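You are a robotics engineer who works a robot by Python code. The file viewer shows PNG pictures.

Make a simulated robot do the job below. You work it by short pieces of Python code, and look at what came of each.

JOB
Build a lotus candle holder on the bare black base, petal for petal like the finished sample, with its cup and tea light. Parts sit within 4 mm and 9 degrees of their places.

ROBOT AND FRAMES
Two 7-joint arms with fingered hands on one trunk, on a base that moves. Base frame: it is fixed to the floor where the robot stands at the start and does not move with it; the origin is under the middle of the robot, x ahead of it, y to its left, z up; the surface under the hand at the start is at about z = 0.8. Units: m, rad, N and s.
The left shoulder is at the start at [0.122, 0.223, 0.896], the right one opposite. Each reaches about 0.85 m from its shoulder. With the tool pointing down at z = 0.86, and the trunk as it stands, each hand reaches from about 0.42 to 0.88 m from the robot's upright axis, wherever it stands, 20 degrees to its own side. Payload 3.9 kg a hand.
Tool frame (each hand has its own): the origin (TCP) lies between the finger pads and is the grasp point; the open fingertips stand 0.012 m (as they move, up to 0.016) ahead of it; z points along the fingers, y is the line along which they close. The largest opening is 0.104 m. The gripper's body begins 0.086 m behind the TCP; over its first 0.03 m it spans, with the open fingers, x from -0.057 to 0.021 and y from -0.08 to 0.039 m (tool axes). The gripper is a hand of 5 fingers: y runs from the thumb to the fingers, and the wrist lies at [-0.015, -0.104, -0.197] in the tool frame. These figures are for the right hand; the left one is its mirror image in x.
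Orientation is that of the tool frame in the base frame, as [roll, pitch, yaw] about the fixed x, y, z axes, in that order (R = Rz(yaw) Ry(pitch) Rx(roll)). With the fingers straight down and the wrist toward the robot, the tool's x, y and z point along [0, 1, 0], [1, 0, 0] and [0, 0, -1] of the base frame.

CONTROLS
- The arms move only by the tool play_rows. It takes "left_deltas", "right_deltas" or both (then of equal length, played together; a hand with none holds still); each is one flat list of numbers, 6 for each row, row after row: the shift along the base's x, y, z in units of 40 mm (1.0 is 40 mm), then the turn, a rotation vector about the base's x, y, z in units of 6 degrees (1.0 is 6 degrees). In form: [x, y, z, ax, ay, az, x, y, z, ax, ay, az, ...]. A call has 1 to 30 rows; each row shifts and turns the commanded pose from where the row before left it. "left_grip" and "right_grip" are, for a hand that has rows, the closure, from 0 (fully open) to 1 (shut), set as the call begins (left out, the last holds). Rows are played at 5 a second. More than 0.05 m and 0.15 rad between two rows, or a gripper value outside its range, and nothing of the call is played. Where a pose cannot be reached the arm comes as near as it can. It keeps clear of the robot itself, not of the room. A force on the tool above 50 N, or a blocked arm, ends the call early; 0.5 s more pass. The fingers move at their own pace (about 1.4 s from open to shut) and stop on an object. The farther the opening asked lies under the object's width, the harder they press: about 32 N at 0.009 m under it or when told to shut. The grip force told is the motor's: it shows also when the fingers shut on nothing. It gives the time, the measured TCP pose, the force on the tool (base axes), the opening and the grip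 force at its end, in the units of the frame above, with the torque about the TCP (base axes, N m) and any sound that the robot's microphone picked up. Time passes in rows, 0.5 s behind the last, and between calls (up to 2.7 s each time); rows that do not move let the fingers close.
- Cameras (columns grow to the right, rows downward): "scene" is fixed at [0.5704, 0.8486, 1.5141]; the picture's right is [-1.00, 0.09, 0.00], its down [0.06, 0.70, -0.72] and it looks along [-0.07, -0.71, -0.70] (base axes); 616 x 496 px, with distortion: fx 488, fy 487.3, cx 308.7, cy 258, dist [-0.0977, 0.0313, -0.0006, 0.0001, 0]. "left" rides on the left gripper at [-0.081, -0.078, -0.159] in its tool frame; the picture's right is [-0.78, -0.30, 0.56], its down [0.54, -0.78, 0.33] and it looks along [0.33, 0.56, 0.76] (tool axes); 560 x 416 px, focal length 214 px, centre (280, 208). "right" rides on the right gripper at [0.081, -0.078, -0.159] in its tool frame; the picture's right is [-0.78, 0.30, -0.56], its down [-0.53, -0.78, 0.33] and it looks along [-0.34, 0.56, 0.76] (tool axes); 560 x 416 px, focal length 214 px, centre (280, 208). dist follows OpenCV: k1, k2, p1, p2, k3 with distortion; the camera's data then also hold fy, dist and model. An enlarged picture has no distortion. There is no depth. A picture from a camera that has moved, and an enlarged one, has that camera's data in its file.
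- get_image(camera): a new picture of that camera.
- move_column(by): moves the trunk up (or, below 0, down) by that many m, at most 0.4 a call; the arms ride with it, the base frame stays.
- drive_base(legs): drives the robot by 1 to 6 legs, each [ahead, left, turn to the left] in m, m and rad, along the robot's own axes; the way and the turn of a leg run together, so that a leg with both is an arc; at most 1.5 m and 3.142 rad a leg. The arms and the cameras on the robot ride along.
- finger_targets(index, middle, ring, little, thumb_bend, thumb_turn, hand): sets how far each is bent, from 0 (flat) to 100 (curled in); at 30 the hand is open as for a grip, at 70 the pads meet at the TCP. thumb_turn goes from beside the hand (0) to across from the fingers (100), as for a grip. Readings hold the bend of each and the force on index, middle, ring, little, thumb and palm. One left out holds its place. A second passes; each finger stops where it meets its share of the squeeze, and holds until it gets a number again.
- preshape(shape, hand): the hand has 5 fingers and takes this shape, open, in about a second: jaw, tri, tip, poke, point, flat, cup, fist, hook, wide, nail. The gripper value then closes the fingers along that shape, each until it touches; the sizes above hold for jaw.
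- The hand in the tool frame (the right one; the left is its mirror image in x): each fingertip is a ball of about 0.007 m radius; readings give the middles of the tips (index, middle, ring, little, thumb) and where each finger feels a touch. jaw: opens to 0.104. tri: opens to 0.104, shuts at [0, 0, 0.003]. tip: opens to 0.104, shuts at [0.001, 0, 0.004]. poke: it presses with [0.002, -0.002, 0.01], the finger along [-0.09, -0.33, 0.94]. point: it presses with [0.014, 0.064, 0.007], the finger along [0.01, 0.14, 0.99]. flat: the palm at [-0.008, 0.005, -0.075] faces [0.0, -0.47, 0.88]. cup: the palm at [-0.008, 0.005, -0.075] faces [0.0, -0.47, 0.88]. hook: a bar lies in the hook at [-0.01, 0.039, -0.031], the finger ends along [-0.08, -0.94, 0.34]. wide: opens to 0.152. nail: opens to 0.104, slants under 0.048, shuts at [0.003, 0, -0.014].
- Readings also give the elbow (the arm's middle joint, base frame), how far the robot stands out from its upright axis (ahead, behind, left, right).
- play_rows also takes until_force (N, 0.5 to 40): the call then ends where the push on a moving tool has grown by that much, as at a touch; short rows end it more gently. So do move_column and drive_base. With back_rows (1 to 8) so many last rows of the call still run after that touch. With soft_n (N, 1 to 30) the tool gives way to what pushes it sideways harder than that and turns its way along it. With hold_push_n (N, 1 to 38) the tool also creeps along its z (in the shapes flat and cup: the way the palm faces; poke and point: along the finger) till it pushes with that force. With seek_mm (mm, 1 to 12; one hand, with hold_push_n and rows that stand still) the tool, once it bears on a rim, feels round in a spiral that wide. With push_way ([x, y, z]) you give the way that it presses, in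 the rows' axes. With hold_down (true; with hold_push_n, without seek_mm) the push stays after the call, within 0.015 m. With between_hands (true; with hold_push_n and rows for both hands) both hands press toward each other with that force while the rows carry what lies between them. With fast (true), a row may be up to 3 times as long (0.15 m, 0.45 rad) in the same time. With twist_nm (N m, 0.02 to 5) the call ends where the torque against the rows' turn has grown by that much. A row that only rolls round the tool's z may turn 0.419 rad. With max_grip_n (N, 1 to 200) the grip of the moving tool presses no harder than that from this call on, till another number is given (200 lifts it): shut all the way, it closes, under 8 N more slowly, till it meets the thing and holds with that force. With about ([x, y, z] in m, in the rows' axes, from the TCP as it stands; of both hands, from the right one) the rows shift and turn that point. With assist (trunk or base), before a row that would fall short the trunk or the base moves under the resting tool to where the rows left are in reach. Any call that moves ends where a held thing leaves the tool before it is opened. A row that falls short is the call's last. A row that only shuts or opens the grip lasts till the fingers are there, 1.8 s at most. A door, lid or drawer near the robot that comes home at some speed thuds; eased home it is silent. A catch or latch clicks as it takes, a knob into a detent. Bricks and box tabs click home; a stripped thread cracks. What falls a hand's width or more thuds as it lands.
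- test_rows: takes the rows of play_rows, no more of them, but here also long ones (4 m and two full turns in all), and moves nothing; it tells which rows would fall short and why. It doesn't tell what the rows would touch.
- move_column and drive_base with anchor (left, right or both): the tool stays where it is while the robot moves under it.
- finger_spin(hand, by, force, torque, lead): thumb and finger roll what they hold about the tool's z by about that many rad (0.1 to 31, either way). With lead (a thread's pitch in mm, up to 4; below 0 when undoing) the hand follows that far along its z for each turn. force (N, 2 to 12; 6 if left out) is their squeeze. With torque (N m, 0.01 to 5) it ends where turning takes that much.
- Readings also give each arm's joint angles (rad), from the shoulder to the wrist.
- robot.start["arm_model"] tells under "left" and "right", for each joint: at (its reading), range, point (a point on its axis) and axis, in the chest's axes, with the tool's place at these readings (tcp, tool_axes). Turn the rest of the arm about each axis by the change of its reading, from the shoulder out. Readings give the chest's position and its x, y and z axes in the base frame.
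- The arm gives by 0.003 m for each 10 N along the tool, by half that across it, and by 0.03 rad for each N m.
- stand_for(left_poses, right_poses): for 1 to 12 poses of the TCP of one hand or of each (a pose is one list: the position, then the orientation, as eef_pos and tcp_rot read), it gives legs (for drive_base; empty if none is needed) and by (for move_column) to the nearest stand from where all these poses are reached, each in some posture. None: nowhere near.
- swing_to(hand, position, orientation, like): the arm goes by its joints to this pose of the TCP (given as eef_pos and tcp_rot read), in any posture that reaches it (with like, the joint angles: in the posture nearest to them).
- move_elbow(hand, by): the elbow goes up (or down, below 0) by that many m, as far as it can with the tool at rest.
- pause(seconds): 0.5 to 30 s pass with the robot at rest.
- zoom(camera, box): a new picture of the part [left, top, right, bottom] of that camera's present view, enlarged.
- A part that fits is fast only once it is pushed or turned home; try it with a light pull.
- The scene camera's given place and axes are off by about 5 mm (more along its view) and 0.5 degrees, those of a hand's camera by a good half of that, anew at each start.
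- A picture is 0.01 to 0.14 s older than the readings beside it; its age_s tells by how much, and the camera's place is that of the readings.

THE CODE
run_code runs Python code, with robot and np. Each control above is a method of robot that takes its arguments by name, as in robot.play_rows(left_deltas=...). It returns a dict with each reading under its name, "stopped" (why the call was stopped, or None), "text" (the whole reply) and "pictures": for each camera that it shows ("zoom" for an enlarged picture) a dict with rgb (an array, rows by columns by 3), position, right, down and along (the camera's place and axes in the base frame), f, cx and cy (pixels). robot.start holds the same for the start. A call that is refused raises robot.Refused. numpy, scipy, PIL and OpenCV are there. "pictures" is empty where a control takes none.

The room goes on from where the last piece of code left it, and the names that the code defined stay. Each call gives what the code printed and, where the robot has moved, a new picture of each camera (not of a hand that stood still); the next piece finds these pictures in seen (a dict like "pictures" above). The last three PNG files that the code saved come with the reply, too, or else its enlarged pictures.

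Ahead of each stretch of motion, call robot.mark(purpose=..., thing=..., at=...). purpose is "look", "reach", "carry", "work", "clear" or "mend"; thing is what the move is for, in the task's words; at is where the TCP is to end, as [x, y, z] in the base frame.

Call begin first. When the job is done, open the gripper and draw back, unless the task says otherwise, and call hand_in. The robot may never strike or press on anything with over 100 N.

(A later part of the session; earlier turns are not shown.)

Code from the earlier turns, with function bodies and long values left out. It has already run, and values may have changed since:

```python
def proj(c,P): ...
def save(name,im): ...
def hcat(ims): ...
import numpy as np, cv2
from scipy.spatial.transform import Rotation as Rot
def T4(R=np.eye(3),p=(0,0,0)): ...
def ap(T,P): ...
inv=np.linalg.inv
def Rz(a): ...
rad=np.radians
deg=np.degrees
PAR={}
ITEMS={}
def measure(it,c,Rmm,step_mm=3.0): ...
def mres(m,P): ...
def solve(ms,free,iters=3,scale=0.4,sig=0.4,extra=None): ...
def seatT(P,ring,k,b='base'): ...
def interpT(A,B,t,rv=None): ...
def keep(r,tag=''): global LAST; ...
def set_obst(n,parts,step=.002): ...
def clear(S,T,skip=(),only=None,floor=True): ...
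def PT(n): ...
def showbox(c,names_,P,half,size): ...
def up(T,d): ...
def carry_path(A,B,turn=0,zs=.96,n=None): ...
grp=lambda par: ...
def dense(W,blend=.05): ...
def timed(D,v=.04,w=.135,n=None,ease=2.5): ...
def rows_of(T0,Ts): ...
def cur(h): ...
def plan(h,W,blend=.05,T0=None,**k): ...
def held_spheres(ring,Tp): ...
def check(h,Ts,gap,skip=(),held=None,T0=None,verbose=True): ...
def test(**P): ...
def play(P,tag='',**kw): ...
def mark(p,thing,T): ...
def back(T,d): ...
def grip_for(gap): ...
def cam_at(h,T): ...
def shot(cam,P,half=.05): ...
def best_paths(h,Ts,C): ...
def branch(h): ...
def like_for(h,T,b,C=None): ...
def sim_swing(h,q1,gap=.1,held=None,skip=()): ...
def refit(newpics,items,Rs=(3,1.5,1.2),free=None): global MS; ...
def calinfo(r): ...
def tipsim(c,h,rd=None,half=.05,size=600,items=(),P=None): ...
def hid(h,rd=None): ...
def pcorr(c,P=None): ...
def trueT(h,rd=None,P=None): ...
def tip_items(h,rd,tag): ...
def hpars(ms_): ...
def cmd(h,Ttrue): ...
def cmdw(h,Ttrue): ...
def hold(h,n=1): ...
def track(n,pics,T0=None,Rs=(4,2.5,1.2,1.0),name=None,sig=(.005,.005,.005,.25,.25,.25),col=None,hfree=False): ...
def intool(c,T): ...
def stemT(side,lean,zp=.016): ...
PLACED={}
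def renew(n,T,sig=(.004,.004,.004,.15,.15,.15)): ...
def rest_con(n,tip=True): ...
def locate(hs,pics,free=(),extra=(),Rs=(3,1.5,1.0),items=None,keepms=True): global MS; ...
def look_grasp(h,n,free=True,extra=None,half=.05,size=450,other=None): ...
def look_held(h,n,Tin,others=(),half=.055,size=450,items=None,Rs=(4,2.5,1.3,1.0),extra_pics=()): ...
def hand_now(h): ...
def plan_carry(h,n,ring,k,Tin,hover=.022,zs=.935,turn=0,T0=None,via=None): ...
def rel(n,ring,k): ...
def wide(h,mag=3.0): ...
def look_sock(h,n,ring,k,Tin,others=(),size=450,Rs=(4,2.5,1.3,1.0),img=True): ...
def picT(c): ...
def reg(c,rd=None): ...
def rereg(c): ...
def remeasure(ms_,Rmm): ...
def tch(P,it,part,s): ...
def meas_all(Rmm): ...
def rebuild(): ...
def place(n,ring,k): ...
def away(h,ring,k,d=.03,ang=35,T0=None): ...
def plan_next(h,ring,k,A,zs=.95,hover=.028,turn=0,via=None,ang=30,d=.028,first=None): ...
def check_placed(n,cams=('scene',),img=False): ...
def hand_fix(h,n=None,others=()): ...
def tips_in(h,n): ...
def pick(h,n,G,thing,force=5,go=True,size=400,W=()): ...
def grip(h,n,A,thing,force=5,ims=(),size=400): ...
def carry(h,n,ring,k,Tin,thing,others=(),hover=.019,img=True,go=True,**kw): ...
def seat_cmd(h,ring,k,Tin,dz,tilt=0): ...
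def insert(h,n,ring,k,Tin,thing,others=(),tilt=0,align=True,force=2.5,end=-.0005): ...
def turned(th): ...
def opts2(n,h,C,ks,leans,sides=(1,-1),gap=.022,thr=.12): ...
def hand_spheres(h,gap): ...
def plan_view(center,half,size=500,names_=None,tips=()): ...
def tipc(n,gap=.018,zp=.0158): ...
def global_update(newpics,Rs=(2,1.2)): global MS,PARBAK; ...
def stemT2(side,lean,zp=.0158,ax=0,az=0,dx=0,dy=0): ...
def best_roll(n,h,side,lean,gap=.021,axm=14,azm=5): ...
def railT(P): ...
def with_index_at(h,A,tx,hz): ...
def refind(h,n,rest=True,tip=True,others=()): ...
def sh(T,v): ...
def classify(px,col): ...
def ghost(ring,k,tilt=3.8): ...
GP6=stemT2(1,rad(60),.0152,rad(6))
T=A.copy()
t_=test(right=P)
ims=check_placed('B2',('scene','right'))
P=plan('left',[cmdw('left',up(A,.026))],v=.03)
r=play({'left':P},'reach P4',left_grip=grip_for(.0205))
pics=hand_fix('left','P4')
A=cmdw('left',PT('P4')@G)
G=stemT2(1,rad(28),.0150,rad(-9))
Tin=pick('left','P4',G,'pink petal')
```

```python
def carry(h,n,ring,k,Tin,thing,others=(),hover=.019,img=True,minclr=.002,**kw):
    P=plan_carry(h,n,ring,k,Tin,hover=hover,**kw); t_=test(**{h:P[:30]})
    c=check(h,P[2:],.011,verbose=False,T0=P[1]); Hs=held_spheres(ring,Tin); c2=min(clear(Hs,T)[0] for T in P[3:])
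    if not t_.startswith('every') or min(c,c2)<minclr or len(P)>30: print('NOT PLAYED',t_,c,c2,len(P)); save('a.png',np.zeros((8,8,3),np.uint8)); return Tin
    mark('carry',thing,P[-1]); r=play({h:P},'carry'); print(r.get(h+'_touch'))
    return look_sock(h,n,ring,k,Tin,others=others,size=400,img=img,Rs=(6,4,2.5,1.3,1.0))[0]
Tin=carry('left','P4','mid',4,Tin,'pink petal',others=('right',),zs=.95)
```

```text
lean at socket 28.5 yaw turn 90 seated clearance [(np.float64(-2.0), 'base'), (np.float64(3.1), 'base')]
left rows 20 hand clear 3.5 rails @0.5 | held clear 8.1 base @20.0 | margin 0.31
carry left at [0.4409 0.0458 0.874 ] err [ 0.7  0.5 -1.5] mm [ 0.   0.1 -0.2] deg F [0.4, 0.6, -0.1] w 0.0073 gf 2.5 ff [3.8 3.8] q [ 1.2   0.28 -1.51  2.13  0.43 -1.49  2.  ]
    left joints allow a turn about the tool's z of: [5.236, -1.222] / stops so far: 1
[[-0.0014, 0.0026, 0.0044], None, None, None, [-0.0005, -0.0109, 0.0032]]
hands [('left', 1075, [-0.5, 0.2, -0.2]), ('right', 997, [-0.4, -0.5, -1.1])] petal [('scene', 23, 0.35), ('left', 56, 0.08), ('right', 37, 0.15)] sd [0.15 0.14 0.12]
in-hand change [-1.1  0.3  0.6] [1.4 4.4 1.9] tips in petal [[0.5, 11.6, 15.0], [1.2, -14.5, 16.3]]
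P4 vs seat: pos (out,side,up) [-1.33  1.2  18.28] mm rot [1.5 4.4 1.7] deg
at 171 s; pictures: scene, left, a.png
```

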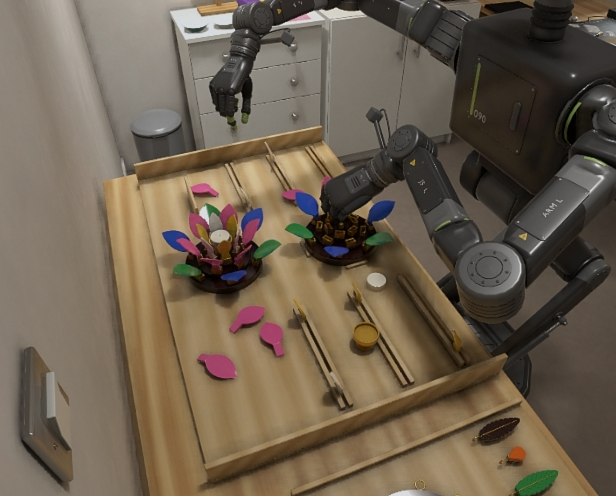

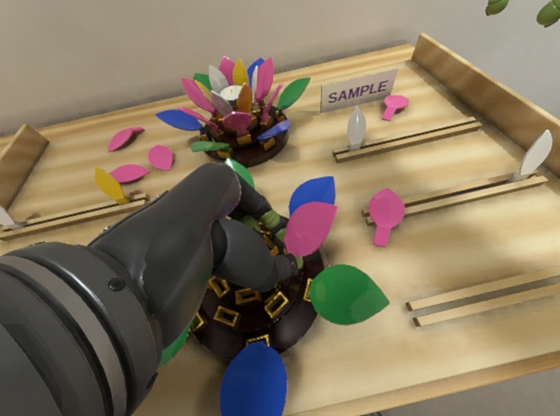

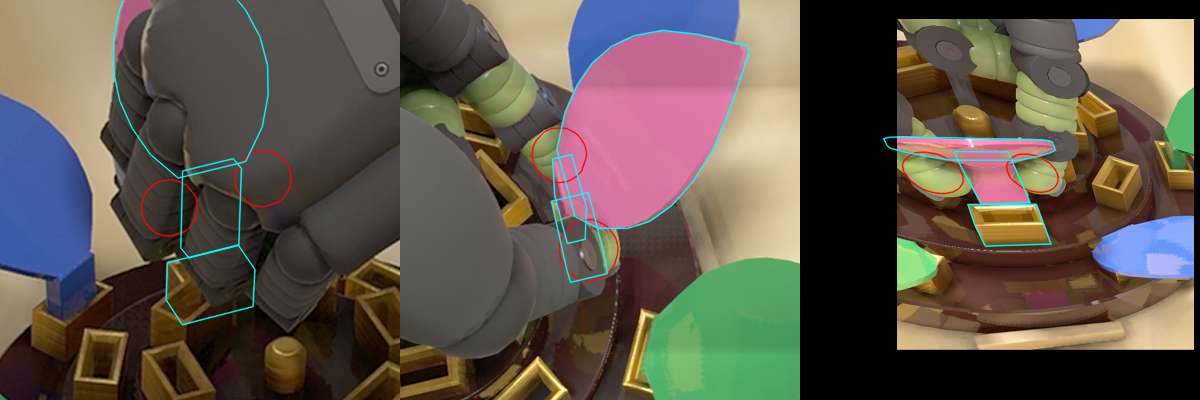

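```python
Tin,ok=insert('left','P4','mid',4,Tin,'pink petal',others=('right',),tilt=2.5,end=0.); print(ok)
```

```text
seated clearance [(np.float64(-2.4), 'base'), (np.float64(1.0), 'base')]
align left at [0.4396 0.0441 0.8692] err [-0.8 -0.9 -0. ] mm [0.1 0.2 0.4] deg F [0.5, -0.1, 0.5] w 0.0073 gf 2.8 ff [3.9 3.8] q [ 1.18  0.31 -1.5   2.13  0.45 -1.43  1.98]
    left joints allow a turn about the tool's z of: [5.585, -1.396] / stops so far: 1
hands [('left', 1090, [0.4, -0.1, -0.5]), ('right', 979, [-0.2, -0.3, -1.2])] petal [('scene', 23, 0.34), ('left', 56, 0.11), ('right', 39, 0.06)] sd [0.14 0.13 0.11]
in-hand change [0.1 0.  0. ] [ 0.  -0.1 -0. ] tips in petal [[0.5, 11.6, 15.0], [1.1, -14.5, 16.3]]
P4 vs seat: pos (out,side,up) [-0.35 -1.45 13.4 ] mm rot [-0.2  2.4  0.4] deg
insert left at [0.441  0.0453 0.8579] err [0.  1.  2.1] mm [-0.2 -0.3 -0.2] deg F [-1.4, -0.6, 2.3] w 0.0073 gf 3.3 ff [4.1 4.7] q [ 1.16  0.32 -1.51  2.11  0.41 -1.4   1.97]
    left joints allow a turn about the tool's z of: [6.283, -1.396] / stops so far: 1
hands [('left', 1091, [-0.3, 0.5, 0.3]), ('right', 991, [-0.4, -0.4, -1.1])] petal [('scene', 25, 0.38), ('left', 56, 0.09), ('right', 24, 0.41)] sd [0.44 0.2  0.23]
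in-hand change [-0.1 -0.5  0.1] [-0.8  0.5  0.5] tips in petal [[0.5, 11.9, 15.1], [1.0, -14.2, 16.0]]
P4 vs seat: pos (out,side,up) [-0.23  0.45  1.83] mm rot [-0.6  2.8  0.4] deg
True
at 174 s; pictures: scene, left, a.png
```

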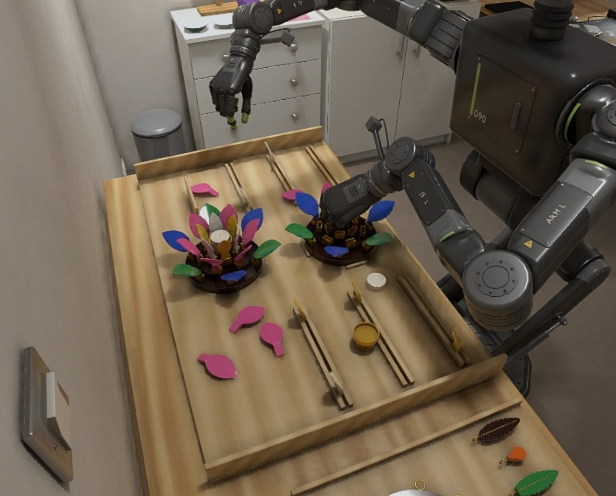

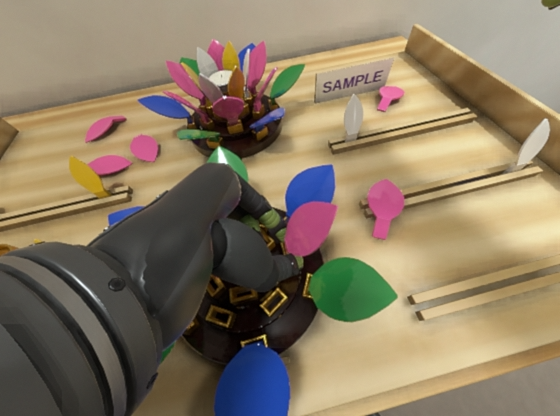

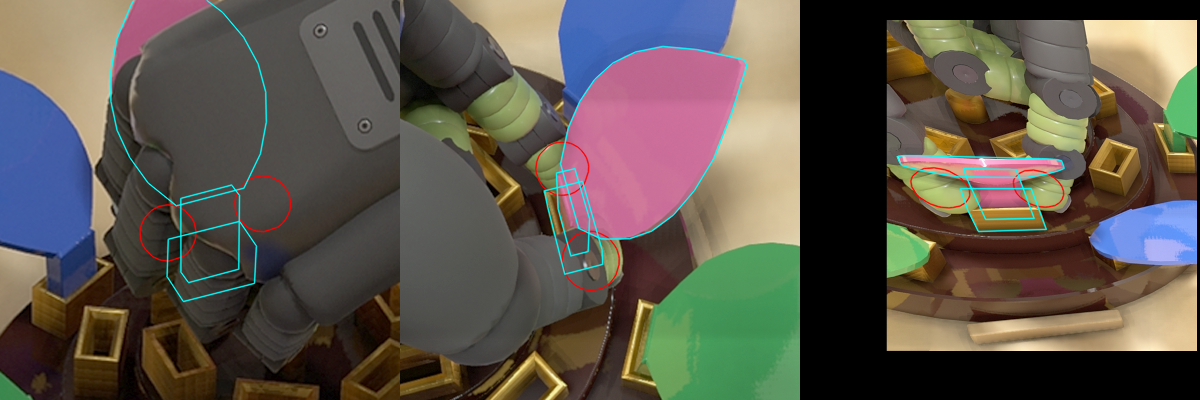

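```python
def grasp_table(n,h,side,leans,axs,gap=.021,zp=.0155,dx=-.0005):
    S=hand_spheres(h,gap)
    for lean in leans:
        s='lean %d'%lean
        for ax in axs:
            A=PT(n)@stemT2(side,rad(lean),zp,rad(ax),0,dx); c=min(clear(S,up(A,d),skip=(n,),floor=False) for d in (0,.012,.025))
            s+=' | ax %d: %.1f %s fl %.1f own %.1f'%(ax,c[0]*1000,c[1][:4],((ap(A,S[:10,:3])[:,2]-S[:10,3]).min()-PAR['tray'][0])*1000,min(clear(S,up(A,d),only=(n,),floor=False)[0] for d in (0,.004,.008))*1000)
        print(s)
grasp_table('P2','left',1,(29,31,33),(-6,-9,-12))
for ang in (20,30,40): print(ang,[round(clear(hand_spheres('left',.021),away('left','mid',4,d,ang,trueT('left')))[0]*1000,1) for d in (.004,.008,.014,.02,.03,.045)])
save('a.png',np.zeros((8,8,3),np.uint8))
```

```text
lean 29 | ax -6: 0.7 samp fl 1.8 own 1.9 | ax -9: 3.1 samp fl 1.4 own 1.1 | ax -12: 5.9 samp fl 1.0 own 0.3
lean 31 | ax -6: 2.5 Y1 fl 1.8 own 2.0 | ax -9: 6.0 Y1 fl 1.4 own 1.2 | ax -12: 8.4 samp fl 1.0 own 0.4
lean 33 | ax -6: 2.9 Y1 fl 1.8 own 2.1 | ax -9: 6.1 Y1 fl 1.4 own 1.3 | ax -12: 8.9 Y1 fl 0.9 own 0.5
20 [np.float64(-0.4), np.float64(-1.6), np.float64(-0.6), np.float64(3.3), np.float64(11.3), np.float64(23.8)]
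30 [np.float64(-0.0), np.float64(-0.7), np.float64(1.2), np.float64(5.5), np.float64(14.0), np.float64(27.4)]
40 [np.float64(0.4), np.float64(0.3), np.float64(2.6), np.float64(4.7), np.float64(11.5), np.float64(22.9)]
at 174 s; pictures: a.png
```

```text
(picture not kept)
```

```python
def plan_next(h,ring,k,A,zs=.95,hover=.028,turn=0,via=None,ang=33,d=.03,gap=.024):
    n=[x for x in PLACED if PLACED[x]==(ring,k)][0]
    off=ap(inv(PT(n))@trueT(h),[0,-.0012,.0035])[1]; lat=-off*PT(n)[:3,1]
    T0=cur(h); T0[:3,3]+=lat*.6+[0,0,.0005]; Tc=cur(h); Tc[:3,3]+=lat+[0,0,.0012]
    T1=away(h,ring,k,d,ang,Tc); H=up(A,hover)
    W,dy=carry_path(T1,H,turn,zs=zs); W=W[1:-1]; n_=len(W)
    pa=np.r_[T1[:2,3],max(zs-.01,T1[2,3]+.02)]; pb=np.r_[H[:2,3],max(zs-.01,H[2,3])]
    for i,w in enumerate(W):
        t=i/(n_-1); w[:3,3]=pa*(1-t)+pb*t+[0,0,.04*t*(1-t)]
        if via is not None: w[:3,3]+=4*t*(1-t)*np.array(via)
    P=[cur(h),T0]+plan(h,[T1]+W+[H],blend=[.012]+[.04]*n_,v=.042,w=.145,T0=Tc)
    D=trueT(h)[:3,3]-cur(h)[:3,3]; Pt=[T4(T[:3,:3],T[:3,3]+D) for T in P]
    print('yaw turn %.0f centring %.1f mm'%(deg(dy),off*1000),'first rows',[round(clear(hand_spheres(h,gap),T,only=[x for x in PLACED])[0]*1000,1) for T in [Pt[1]]+[interpT(Pt[1],Pt[2],t) for t in (.3,.6,1)]+Pt[3:5]])
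    check(h,P[3:],gap,T0=P[2]); return P
def go_next(h,P,thing,gap=.024,purpose='reach'):
    t_=test(**{h:P[:30]})
    if not t_.startswith('every'): print('NOT PLAYED',t_); return False
    mark(purpose,thing,P[:30][-1]); play({h:P[:30]},'release+go',**{h+'_grip':grip_for(gap)})
    if len(P)>30: play({h:P[30:]},'go on')
    return True
G=stemT2(1,rad(31),.0155,rad(-8),0,-.0005); A=PT('P2')@G
P=plan_next('left','mid',4,A,zs=.975,gap=.023)
if go_next('left',P,'pink petal',.023):
    ims=check_placed('P4',('scene','right'))+check_placed('B2',('scene','right')); pics=hand_fix('left','P2')
    save('a.png',hcat(ims[:2]+[tipsim(c,'left',half=.05,items=['P2'],size=400,P=ap(PT('P2'),[0,0,.03])) for c in pics if c is not None]))
```

```text
yaw turn 3 centring 2.1 mm first rows [np.float64(2.1), np.float64(1.7), np.float64(1.3), np.float64(2.7), np.float64(22.6), np.float64(49.6)]
left rows 14 hand clear 11.7 P4 @0.5
release+go left at [0.5774 0.3535 0.8459] err [-0.4  1.7 -3.1] mm [0.2 0.5 0.2] deg F [-0.4, 0.5, -0.4] w 0.0209 gf 0.0 ff [0. 0.] q [ 1.52  0.27 -1.73  1.3   0.72 -1.56  1.02]
    left joints allow a turn about the tool's z of: [1.745, -1.222] / stops so far: 1
seated [('scene', 26, 0.12), ('right', 51, 0.27)] P4 vs seat: pos (out,side,up) [-0.37  1.35 -0.15] mm rot [ 1.   4.4 -2. ] deg
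seated [('scene', 48, 0.33), ('right', 63, 0.12)] B2 vs seat: pos (out,side,up) [ 0.51 -1.41  2.63] mm rot [-0.2  5.  -0.7] deg
hand left res 0.10 n 366 off [-1.  -0.5 -1.9] sd [0.05 0.05 0.08] [('P2', 'l', 91, 0.13), ('left_0', 's', 16, 0.26), ('left_4', 's', 18, 0.3)]
at 179 s; pictures: scene, left, a.png
```

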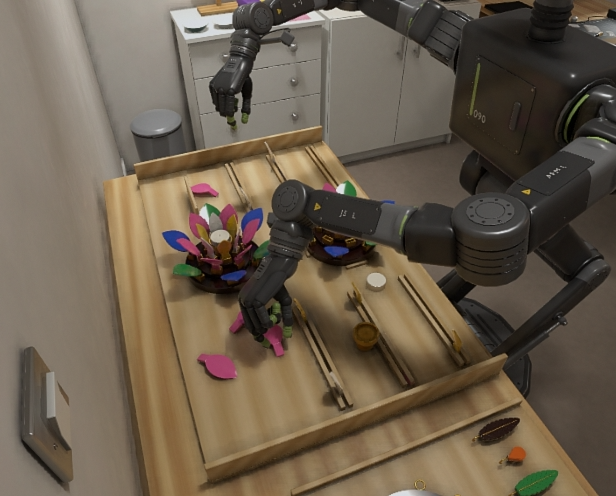

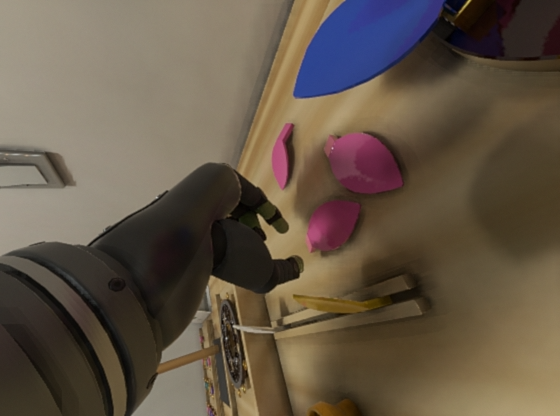

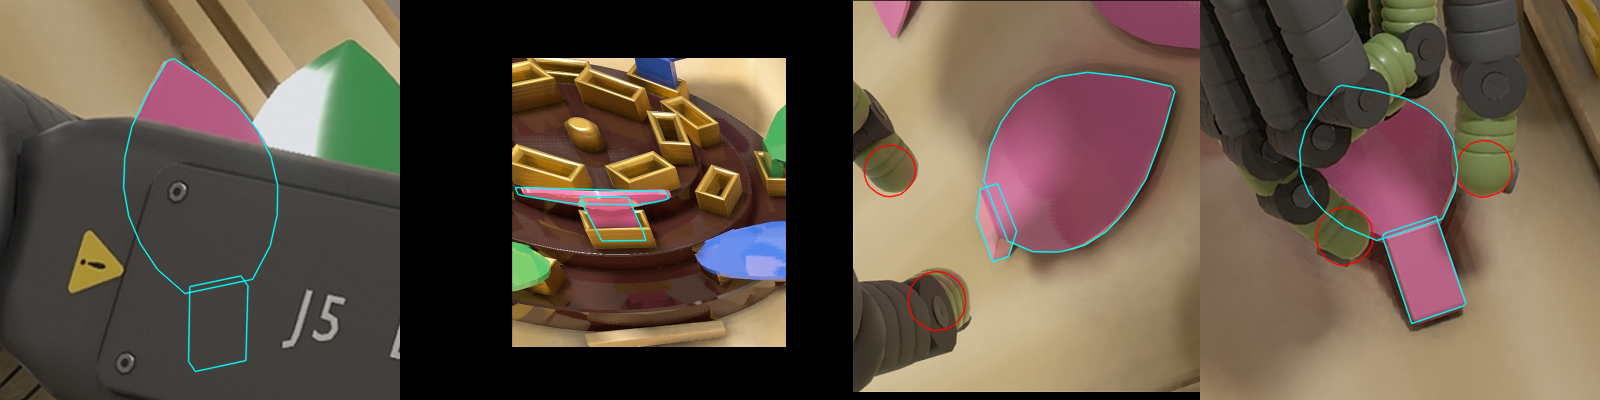

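```python
FIXED=set()
_hf=hand_fix
def hand_fix(h,n=None):
    FIXED.add(hid(h)); return _hf(h,n)
_cp=check_placed
def check_placed(n,cams=('scene',)):
    for c in cams:
        if c!='scene' and hid(c) not in FIXED: hand_fix(c)
    return _cp(n,cams)
for n in ('P4','B2'): check_placed(n,('scene','right'))
Tin=pick('left','P2',G,'pink petal')
```

```text
hand right res 0.19 n 1111 off [-0.4 -0.6 -1. ] sd [0.07 0.06 0.09] []
seated [('scene', 25, 0.11), ('right', 53, 0.26)] P4 vs seat: pos (out,side,up) [-0.09  0.23 -0.19] mm rot [ 0.3  3.9 -0.6] deg
seated [('scene', 52, 0.09), ('right', 64, 0.08)] B2 vs seat: pos (out,side,up) [-0.13 -0.36  2.51] mm rot [ 0.4  5.2 -0.4] deg
left rows 5 hand clear 0.4 tray @5.0 | margin 0.49
descend left at [0.5794 0.352  0.8229] err [ 1.9 -1.8  2.9] mm [ 0.1 -0.4 -0.3] deg F [0.4, -0.1, 1.6] w 0.0210 gf 0.1 ff [1.6 0. ] q [ 1.48  0.26 -1.74  1.28  0.68 -1.52  1.03]
    left joints allow a turn about the tool's z of: [1.745, -1.222] / stops so far: 1
hand left res 0.14 n 333 off [-0.5 -0.7  0.3] sd [0.05 0.06 0.08] [('P2', 'l', 83, 0.16), ('left_0', 's', 13, 0.17), ('left_4', 's', 10, 0.26)]
tips [[-1.9, 20.7, 13.9], [-1.1, -17.7, 18.6]]
left to go 1.7 mm
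grip left at [0.5793 0.3537 0.8229] err [0.9 1.4 1.3] mm [-0.2 -0.2  0.2] deg F [0.9, 0.1, 3.5] w 0.0075 gf 4.6 ff [9.4 4.9] q [ 1.48  0.26 -1.74  1.27  0.68 -1.52  1.04]
    left joints allow a turn about the tool's z of: [1.745, -1.047] / stops so far: 1
[[-0.0024, 0.011, 0.0094], None, None, None, [-0.0017, -0.0059, 0.0032]]
hand left res 0.08 n 182 off [-1.  -0.9 -0.1] sd [0.07 0.07 0.09] []
petal moved [-1.   2.4 -0. ] [-4.4  1.3 -3.2] tips [[-0.5, 11.7, 13.9], [-0.5, -13.5, 15.8]] [('left', 57, 0.06), ('scene', 24, 0.19)]
at 182 s; pictures: scene, left, a.png
```

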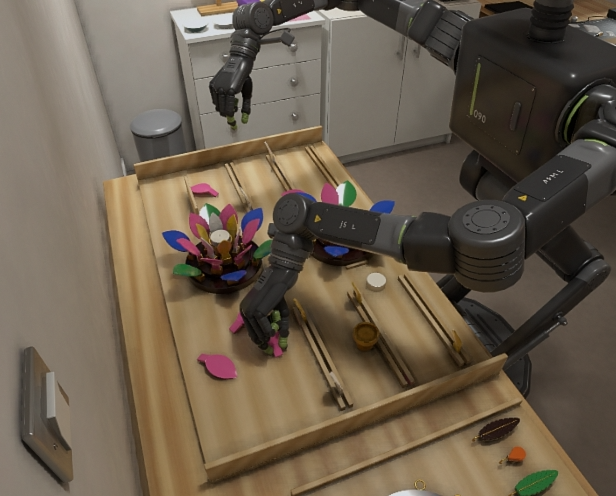

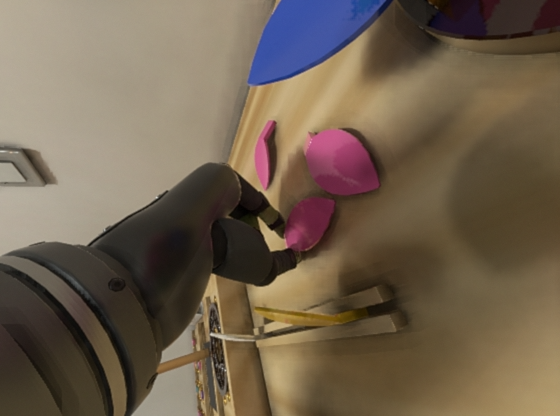

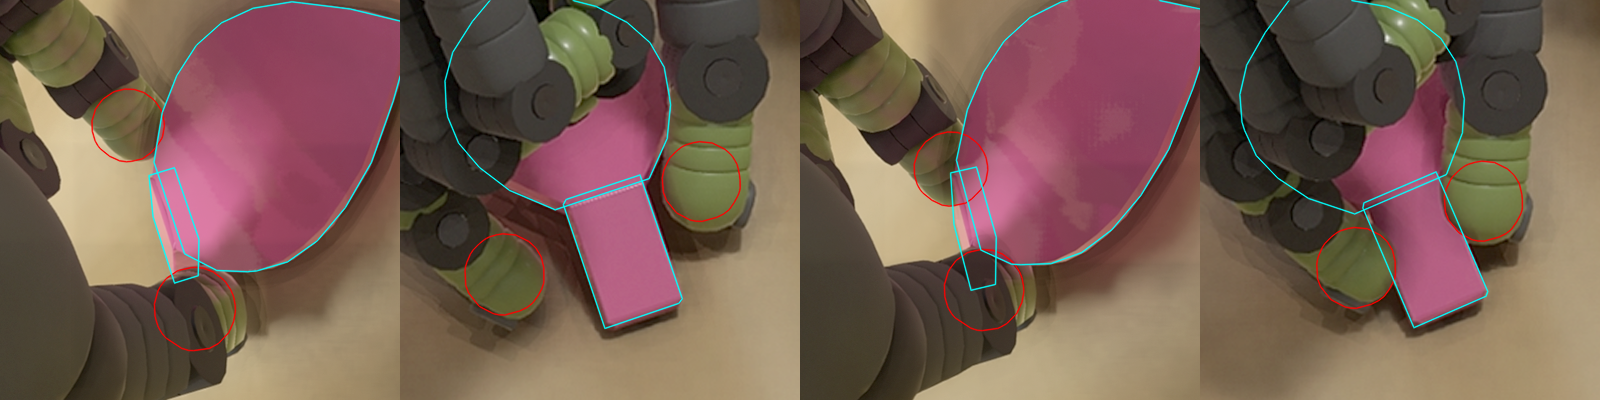

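```python
Tin=carry('left','P2','mid',3,Tin,'pink petal',others=('right',),zs=.955)
```

```text
lean at socket 32.7 yaw turn -63 seated clearance [(np.float64(-2.1), 'base'), (np.float64(1.0), 'base')]
left rows 18 hand clear 8.9 Y1 @0.5 | held clear 7.8 base @18.0 | margin 0.52
carry left at [0.3939 0.0574 0.8728] err [-1.9 -0.9 -2.9] mm [ 0.2  0.3 -0.3] deg F [-0.4, -0.2, 0.1] w 0.0073 gf 3.5 ff [4. 4.] q [ 1.2   0.48 -1.36  1.89  1.48 -0.93  0.44]
    left joints allow a turn about the tool's z of: [2.967, -3.316] / stops so far: 1
[[0.0003, 0.0074, 0.0053], None, None, None, [-0.0009, -0.0058, 0.0037]]
hands [('left', 750, [0.4, -0.4, -0.2]), ('right', 1022, [-0.4, -0.4, -1.1])] petal [('left', 56, 0.07)] sd [0.44 0.55 0.84]
in-hand change [-0.1 -0.6  0.7] [-1.   2.5  0.5] tips in petal [[-0.9, 11.2, 13.1], [-1.2, -13.2, 14.8]]
P2 vs seat: pos (out,side,up) [ 0.29 -2.4  17.06] mm rot [-1.2  2.7  0.1] deg
at 186 s; pictures: scene, left, a.png
```

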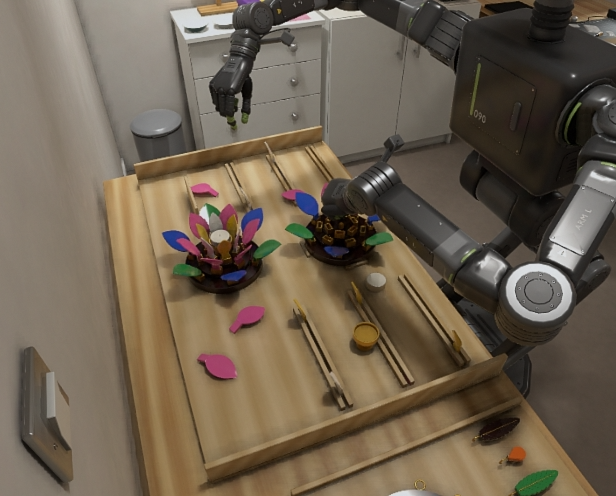

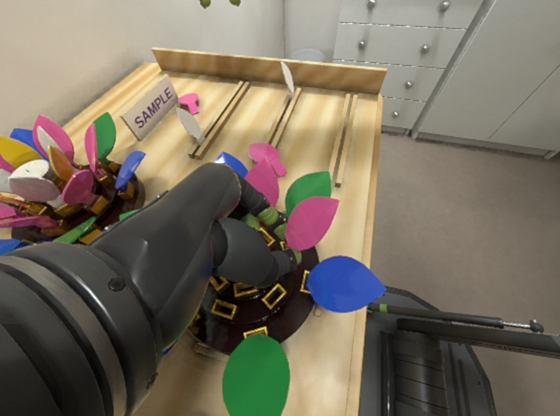

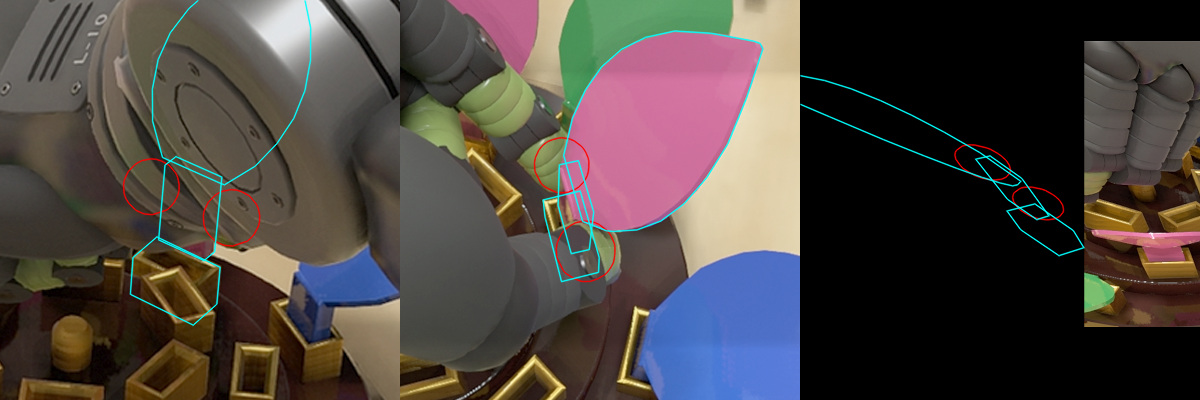

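```python
Tin,ok=insert('left','P2','mid',3,Tin,'pink petal',tilt=2.5,end=0.); print(ok)
grasp_table('P1','left',1,(31,46,52,58),(0,6,10),gap=.021)
```

```text
seated clearance [(np.float64(-2.5), 'base'), (np.float64(0.5), 'base')]
align left at [0.3963 0.0554 0.8683] err [ 0.6 -1.  -1. ] mm [ 0.  -0.1  0.2] deg F [0.7, 0.7, 0.5] w 0.0073 gf 2.2 ff [4.1 4. ] q [ 1.18  0.49 -1.36  1.88  1.48 -0.91  0.41]
    left joints allow a turn about the tool's z of: [2.967, -3.316] / stops so far: 1
hands [('left', 735, [0.2, -0.8, -1.4])] petal [('left', 54, 0.07)] sd [0.76 0.78 1.  ]
in-hand change [ 0.3  0.4 -0.5] [0.1 0.  0.2] tips in petal [[-1.1, 10.8, 13.6], [-1.5, -13.5, 15.3]]
P2 vs seat: pos (out,side,up) [-0.15  1.06 13.19] mm rot [0.1 2.5 0.3] deg
STOPPED insert stopped in row 8 (left hand): the force on the tool changed by as much as was asked; the commanded pose now lies on the row's line, as far along as the tool got
insert left at [0.3954 0.0565 0.857 ] err [-0.2  0.3  1.9] mm [ 0.1 -0.2  0.3] deg F [0.3, -0.6, 0.9] w 0.0072 gf 3.9 ff [6.1 5.1] q [ 1.16  0.48 -1.37  1.87  1.47 -0.89  0.4 ]
    left joints allow a turn about the tool's z of: [2.967, -3.316] / stops so far: 1 / stopped in row 8 (left hand): the force on the tool changed by as much as was asked; the commanded pose now lies on the row's line, as far along as the tool got
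hands [('left', 694, [0.1, 0.2, -0.7])] petal [('left', 54, 0.09)] sd [0.41 0.57 0.92]
in-hand change [ 0.9 -0.5  0.6] [-0.1 -3.2 -2.1] tips in petal [[-1.7, 11.2, 13.1], [-1.1, -13.1, 14.8]]
P2 vs seat: pos (out,side,up) [1.03 0.19 1.86] mm rot [-0.  -0.7 -1.8] deg
True
lean 31 | ax 0: -9.7 samp fl 1.5 own 3.4 | ax 6: -6.0 samp fl 0.7 own 2.9 | ax 10: -1.6 samp fl 0.1 own 1.9
lean 46 | ax 0: 1.2 samp fl 1.5 own 3.4 | ax 6: 1.0 samp fl 0.6 own 3.3 | ax 10: 2.1 samp fl 0.1 own 2.7
lean 52 | ax 0: 8.3 samp fl 1.5 own 3.4 | ax 6: 7.7 samp fl 0.6 own 3.3 | ax 10: 7.6 samp fl 0.1 own 3.0
lean 58 | ax 0: 14.2 samp fl 1.5 own 3.4 | ax 6: 13.3 samp fl 0.6 own 3.3 | ax 10: 12.9 samp fl 0.1 own 3.1
at 190 s; pictures: scene, left, a.png
```

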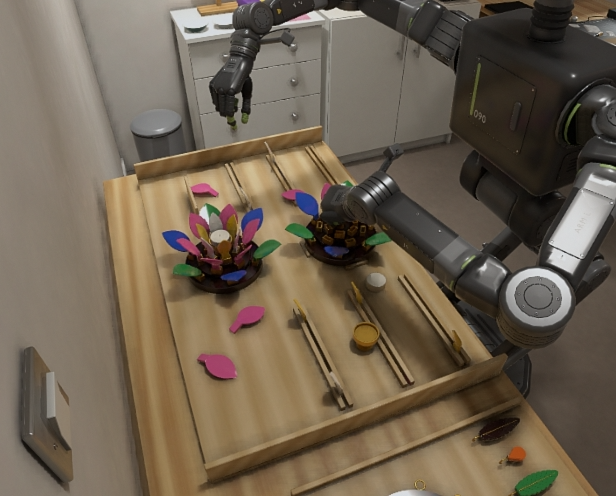

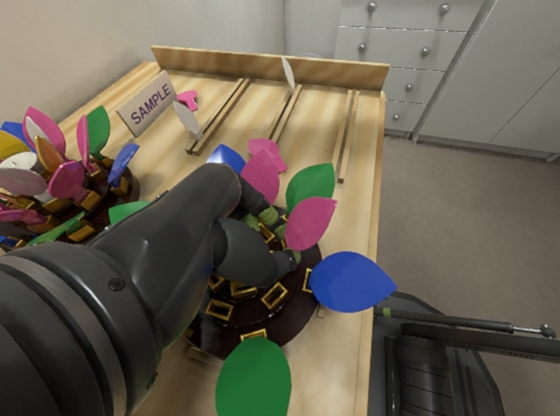

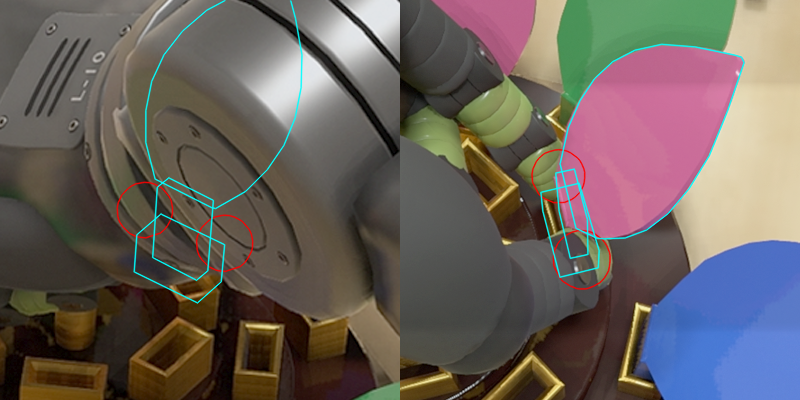

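```python
G=stemT2(1,rad(55),.0158,0,0,-.001); A=PT('P1')@G
Rr=railT(PAR)[:3,:3]
for d in ([0,.03],[0,.045],[.0,.06],[-.015,.045]):
    T=PT('P1').copy(); T[:3,3]+=Rr@[d[0],d[1],0]; print(d,clear(hand_spheres('left',.012),T@stemT(1,rad(28),.0155),skip=('P1',),floor=False),clear(held_spheres('mid',np.eye(4)),T,skip=('P1',),floor=False))
P=plan_next('left','mid',3,A,zs=.975,gap=.023)
if go_next('left',P,'pink petal',.023):
    ims=check_placed('P2',('scene',)); pics=hand_fix('left','P1')
    save('a.png',hcat(ims+[tipsim(c,'left',half=.05,items=['P1'],size=400,P=ap(PT('P1'),[0,0,.03])) for c in pics if c is not None]))
```

```text
[0, 0.03] (np.float64(0.013074926858055492), 'sample') (np.float64(0.032373959691375125), 'P3')
[0, 0.045] (np.float64(0.02077320625347047), 'Y2') (np.float64(0.024100388520792954), 'P3')
[0.0, 0.06] (np.float64(0.024422472629795862), 'Y1') (np.float64(0.017955817409104957), 'P3')
[-0.015, 0.045] (np.float64(0.013067577135034522), 'Y2') (np.float64(0.03266510177554145), 'rails')
yaw turn -10 centring -2.2 mm first rows [np.float64(4.1), np.float64(3.1), np.float64(2.2), np.float64(3.0), np.float64(21.9), np.float64(47.9)]
left rows 14 hand clear 10.3 P2 @0.5
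release+go left at [0.6456 0.2974 0.8492] err [ 0.5  1.4 -1.1] mm [-0.   0.3 -0.5] deg F [0.3, 0.4, 0.9] w 0.0221 gf 0.1 ff [0. 0.] q [ 1.34  0.34 -1.22  0.95  1.55 -1.   -0.8 ]
    left joints allow a turn about the tool's z of: [0.349, -2.618] / stops so far: 1
seated [('scene', 83, 0.08)] P2 vs seat: pos (out,side,up) [0.48 0.43 0.02] mm rot [ 0.5  1.3 -1.1] deg
hand left res 0.09 n 635 off [ 0.   0.6 -1.2] sd [0.04 0.05 0.06] [('P1', 'l', 108, 0.1), ('left_0', 's', 8, 0.53)]
at 194 s; pictures: scene, left, a.png
```

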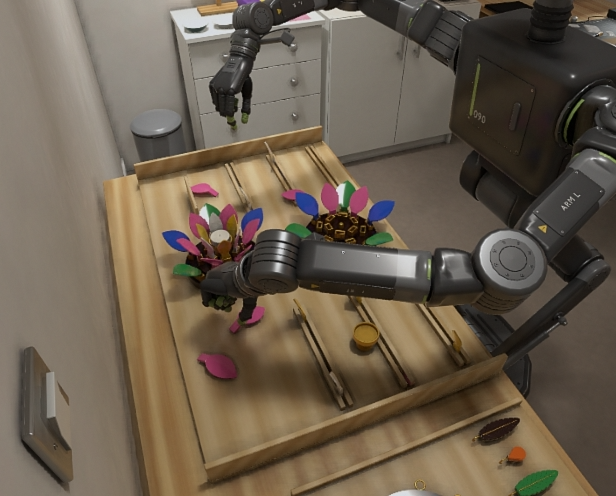

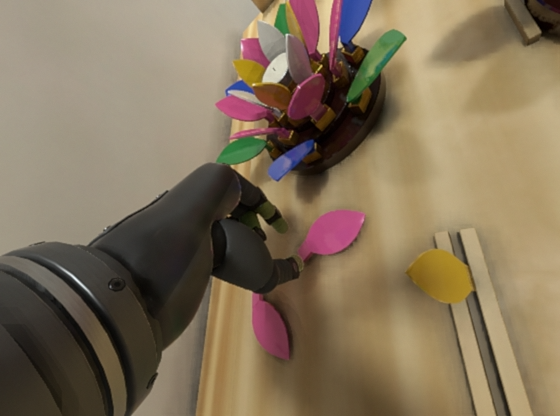

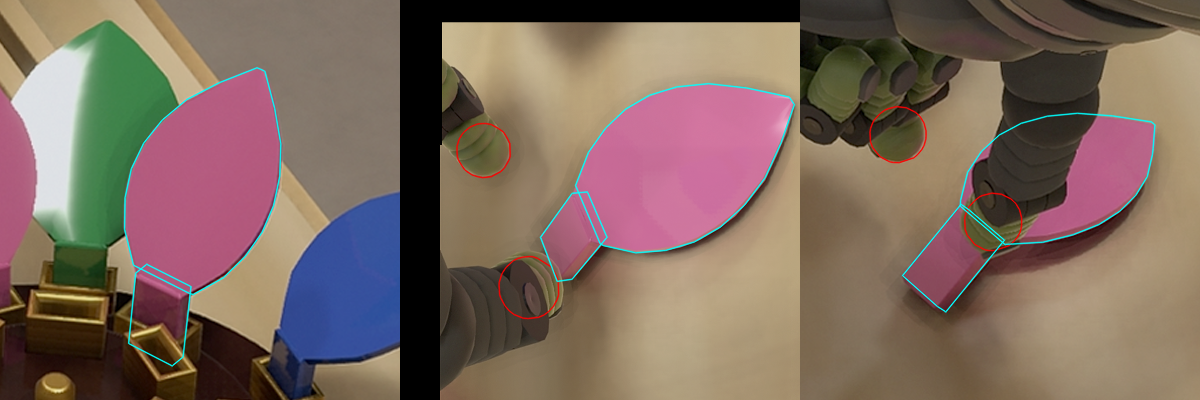

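```python
G=stemT2(1,rad(55),.0166,0,0,-.0008)
Tin=pick('left','P1',G,'pink petal')
```

```text
left rows 5 hand clear 1.0 tray @5.0 | margin 0.68
descend left at [0.6449 0.295  0.8223] err [ 0.7 -1.1  1. ] mm [ 0.1 -0.   0.1] deg F [0.4, -0.6, 0.1] w 0.0221 gf 0.0 ff [0.1 0. ] q [ 1.29  0.33 -1.22  0.94  1.53 -0.95 -0.82]
    left joints allow a turn about the tool's z of: [0.349, -2.618] / stops so far: 1
hand left res 0.12 n 551 off [ 0.1 -0.2 -2.1] sd [0.05 0.06 0.06] [('P1', 'l', 108, 0.13)]
tips [[-2.7, 20.7, 17.9], [-2.7, -17.5, 17.0]]
left to go 1.9 mm
grip left at [0.6438 0.2952 0.8222] err [-1.1 -0.2  1.8] mm [0.2 0.1 0. ] deg F [-0.8, 1.1, 2.7] w 0.0077 gf 4.3 ff [4.9 8.2] q [ 1.29  0.33 -1.22  0.94  1.52 -0.95 -0.82]
    left joints allow a turn about the tool's z of: [0.524, -2.618] / stops so far: 1
[[-0.0009, 0.0061, 0.0044], None, None, None, [-0.0016, -0.0125, 0.0074]]
hand left res 0.09 n 379 off [ 0.5 -0.7 -0.6] sd [0.06 0.07 0.06] []
petal moved [ 0.7  0.7 -0.7] [ 2.2 -0.6 -0.5] tips [[-0.6, 10.8, 18.0], [-2.1, -14.8, 16.2]] [('left', 78, 0.14), ('scene', 54, 0.24)]
at 197 s; pictures: scene, left, a.png
```

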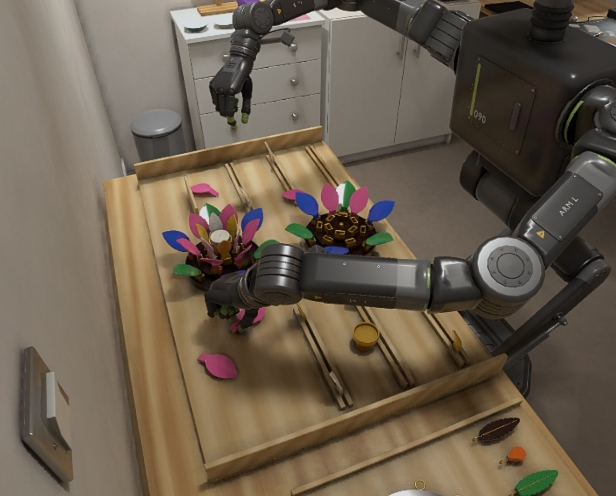

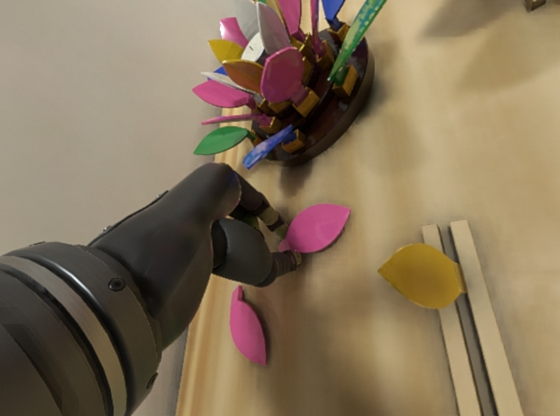

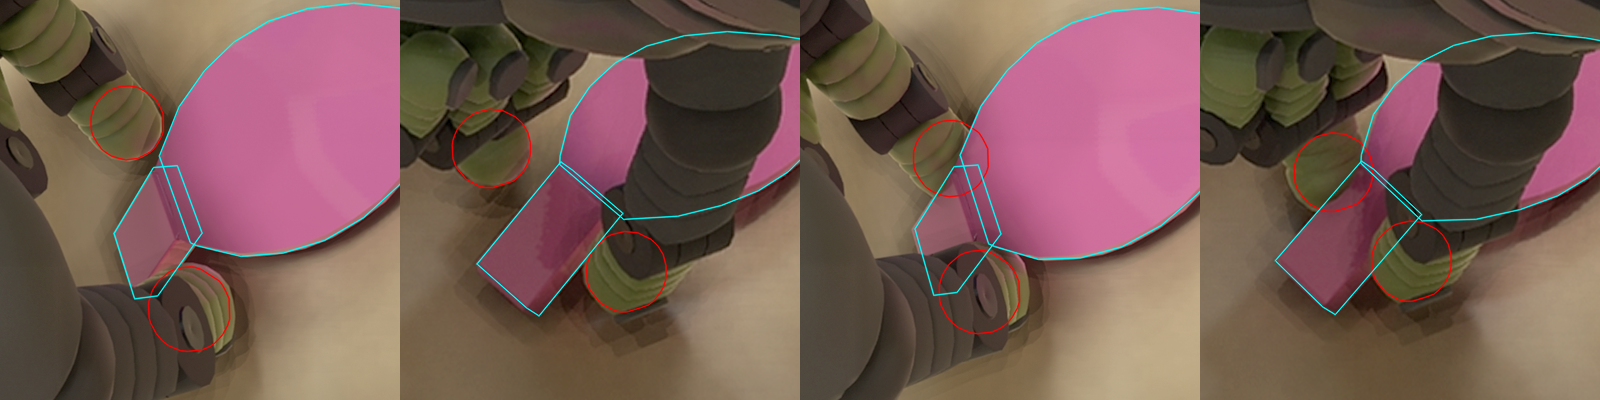

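```python
def pivot_path(h,n,Tin,shift,dlean,lift=.002,yaw=0,frac=.45):
    T0=cur(h); Tt=trueT(h); c=ap(T0,np.array(LAST[h+'_fingertips'])[[0,4]].mean(0)); axis=PT(n)[:3,1].copy(); axis[2]=0; axis/=np.linalg.norm(axis)
    def at(s,a,l): 
        R=Rz(yaw*s)@Rot.from_rotvec(axis*a).as_matrix(); return T4(p=c+np.array(shift)*s+[0,0,l])@T4(R)@T4(p=-c)@T0
    W=[at(0,0,lift+.001),at(frac+.25,dlean*.05,lift+.001),at(1,dlean*.4,lift),at(1,dlean,lift)]
    return plan(h,W,blend=[.002,.01,.01],v=.012,w=.075)
P=pivot_path('left','P1',Tin,Rr@[0,.042,0],rad(28)); check('left',P,.011); t_=test(left=P); print(t_[:60])
Tp_pred=PT('P1').copy(); Tp_pred[:3,3]+=Rr@[0,.042,.0018]; print('lean after',deg(np.arctan2(*( (inv(Tp_pred)@P[-1])[[0,2],2]*[1,-1]))))
assert t_.startswith('every')
mark('work','pink petal',P[-1]); r=play({'left':P},'slide+pivot'); print(r.get('left_touch'))
def look_hold(h,n,Tpred,others=()):
    hand_fix(h); renew(n,Tpred,(.003,.003,.003,.15,.15,.15)); it=ITEMS[n]
    pics=[shot(c,ap(PT(n),[.012,0,.025]),.05) for c in (h,'scene')+tuple(others)]
    for Rmm in (6,4,2.5,1.3,1):
        m1=[m for m in (measure(it,c,Rmm,2) for c in pics if c is not None) if m and len(m['I'])>=6]
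        solve(m1,[it['name']],3,scale=Rmm/4,extra=[])
    Tn=inv(trueT(h))@PT(n); G_=inv(Tn)
    print('lean %.1f'%deg(np.arctan2(G_[0,2],-G_[2,2])),'tips',tips_in(h,n).round(1).tolist(),[(m['c']['name'],len(m['I']),round(float(np.median(abs(mres(m,PAR)))),2)) for m in m1])
    save('a.png',hcat([tipsim(c,h,half=.045,items=[n],size=400,P=ap(PT(n),[.01,0,.025])) for c in pics if c is not None]))
    return Tn
Tin=look_hold('left','P1',Tp_pred)
```

```text
left rows 11 hand clear 3.6 tray @11.0 | margin 0.57
every row is in reach
left fingertips at the last pose, as n
lean after 26.285548399281996
slide+pivot left at [0.6306 0.3354 0.8216] err [-0.8  0.7 -1.7] mm [-0.2  0.1  0.2] deg F [0.1, 0.4, 0.9] w 0.0081 gf 4.0 ff [4.2 4. ] q [ 1.19  0.57 -1.32  1.41  0.89 -0.63 -0.46]
    left joints allow a turn about the tool's z of: [2.618, -2.443] / stops so far: 1
[[-0.001, 0.0067, 0.0039], None, None, None, [-0.0001, -0.007, 0.0029]]
hand left res 0.09 n 198 off [ 0.1  0.8 -0.6] sd [0.1  0.15 0.1 ] []
lean 27.0 tips [[0.3, 11.5, 18.4], [0.1, -13.2, 16.9]] [('left', 23, 0.24), ('scene', 25, 0.04)]
at 200 s; pictures: scene, left, a.png
```

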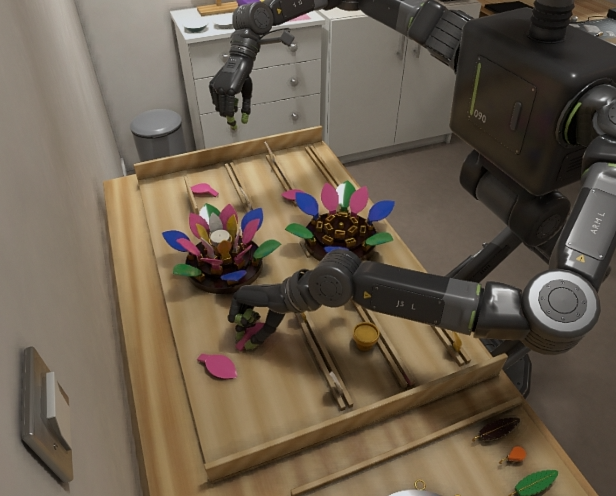

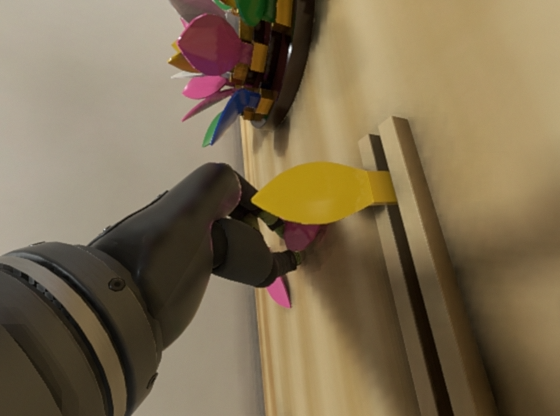

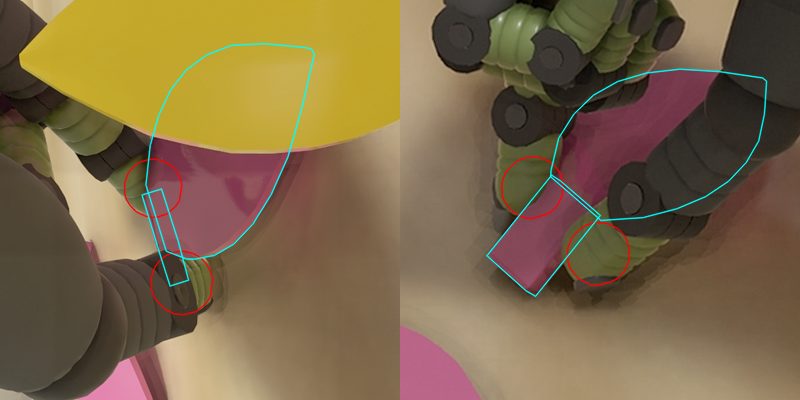

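```python
Tin=carry('left','P1','mid',2,Tin,'pink petal',others=('right',),zs=.96)
```

```text
lean at socket 27.0 yaw turn -51 seated clearance [(np.float64(0.4), 'base'), (np.float64(5.6), 'base')]
left rows 17 hand clear 8.2 tray @0.5 | held clear 7.8 base @17.0 | margin 0.44
carry left at [0.3851 0.0967 0.8769] err [ 0.6 -2.  -0.5] mm [-0.  -0.1  0. ] deg F [0.8, 1.2, -0.2] w 0.0063 gf 2.6 ff [3.6 3.5] q [ 1.31  0.21 -1.36  1.38  2.04 -1.56 -0.8 ]
    left joints allow a turn about the tool's z of: [1.222, -3.665] / stops so far: 1
[[-0.0011, 0.0067, 0.0037], None, None, None, [0.0005, -0.007, 0.004]]
hands [('left', 315, [-0.9, -0.9, -1.0]), ('right', 1005, [-0.4, -0.5, -1.1])] petal [('left', 63, 0.1)] sd [0.29 0.58 0.98]
in-hand change [-6.1  0.4  0.6] [ 0.3 22.7  1.2] tips in petal [[-0.4, 10.9, 17.5], [-0.3, -14.1, 17.7]]
P1 vs seat: pos (out,side,up) [-6.37  0.55 19.88] mm rot [ 0.3 22.8  1.1] deg
at 204 s; pictures: scene, left, a.png
```

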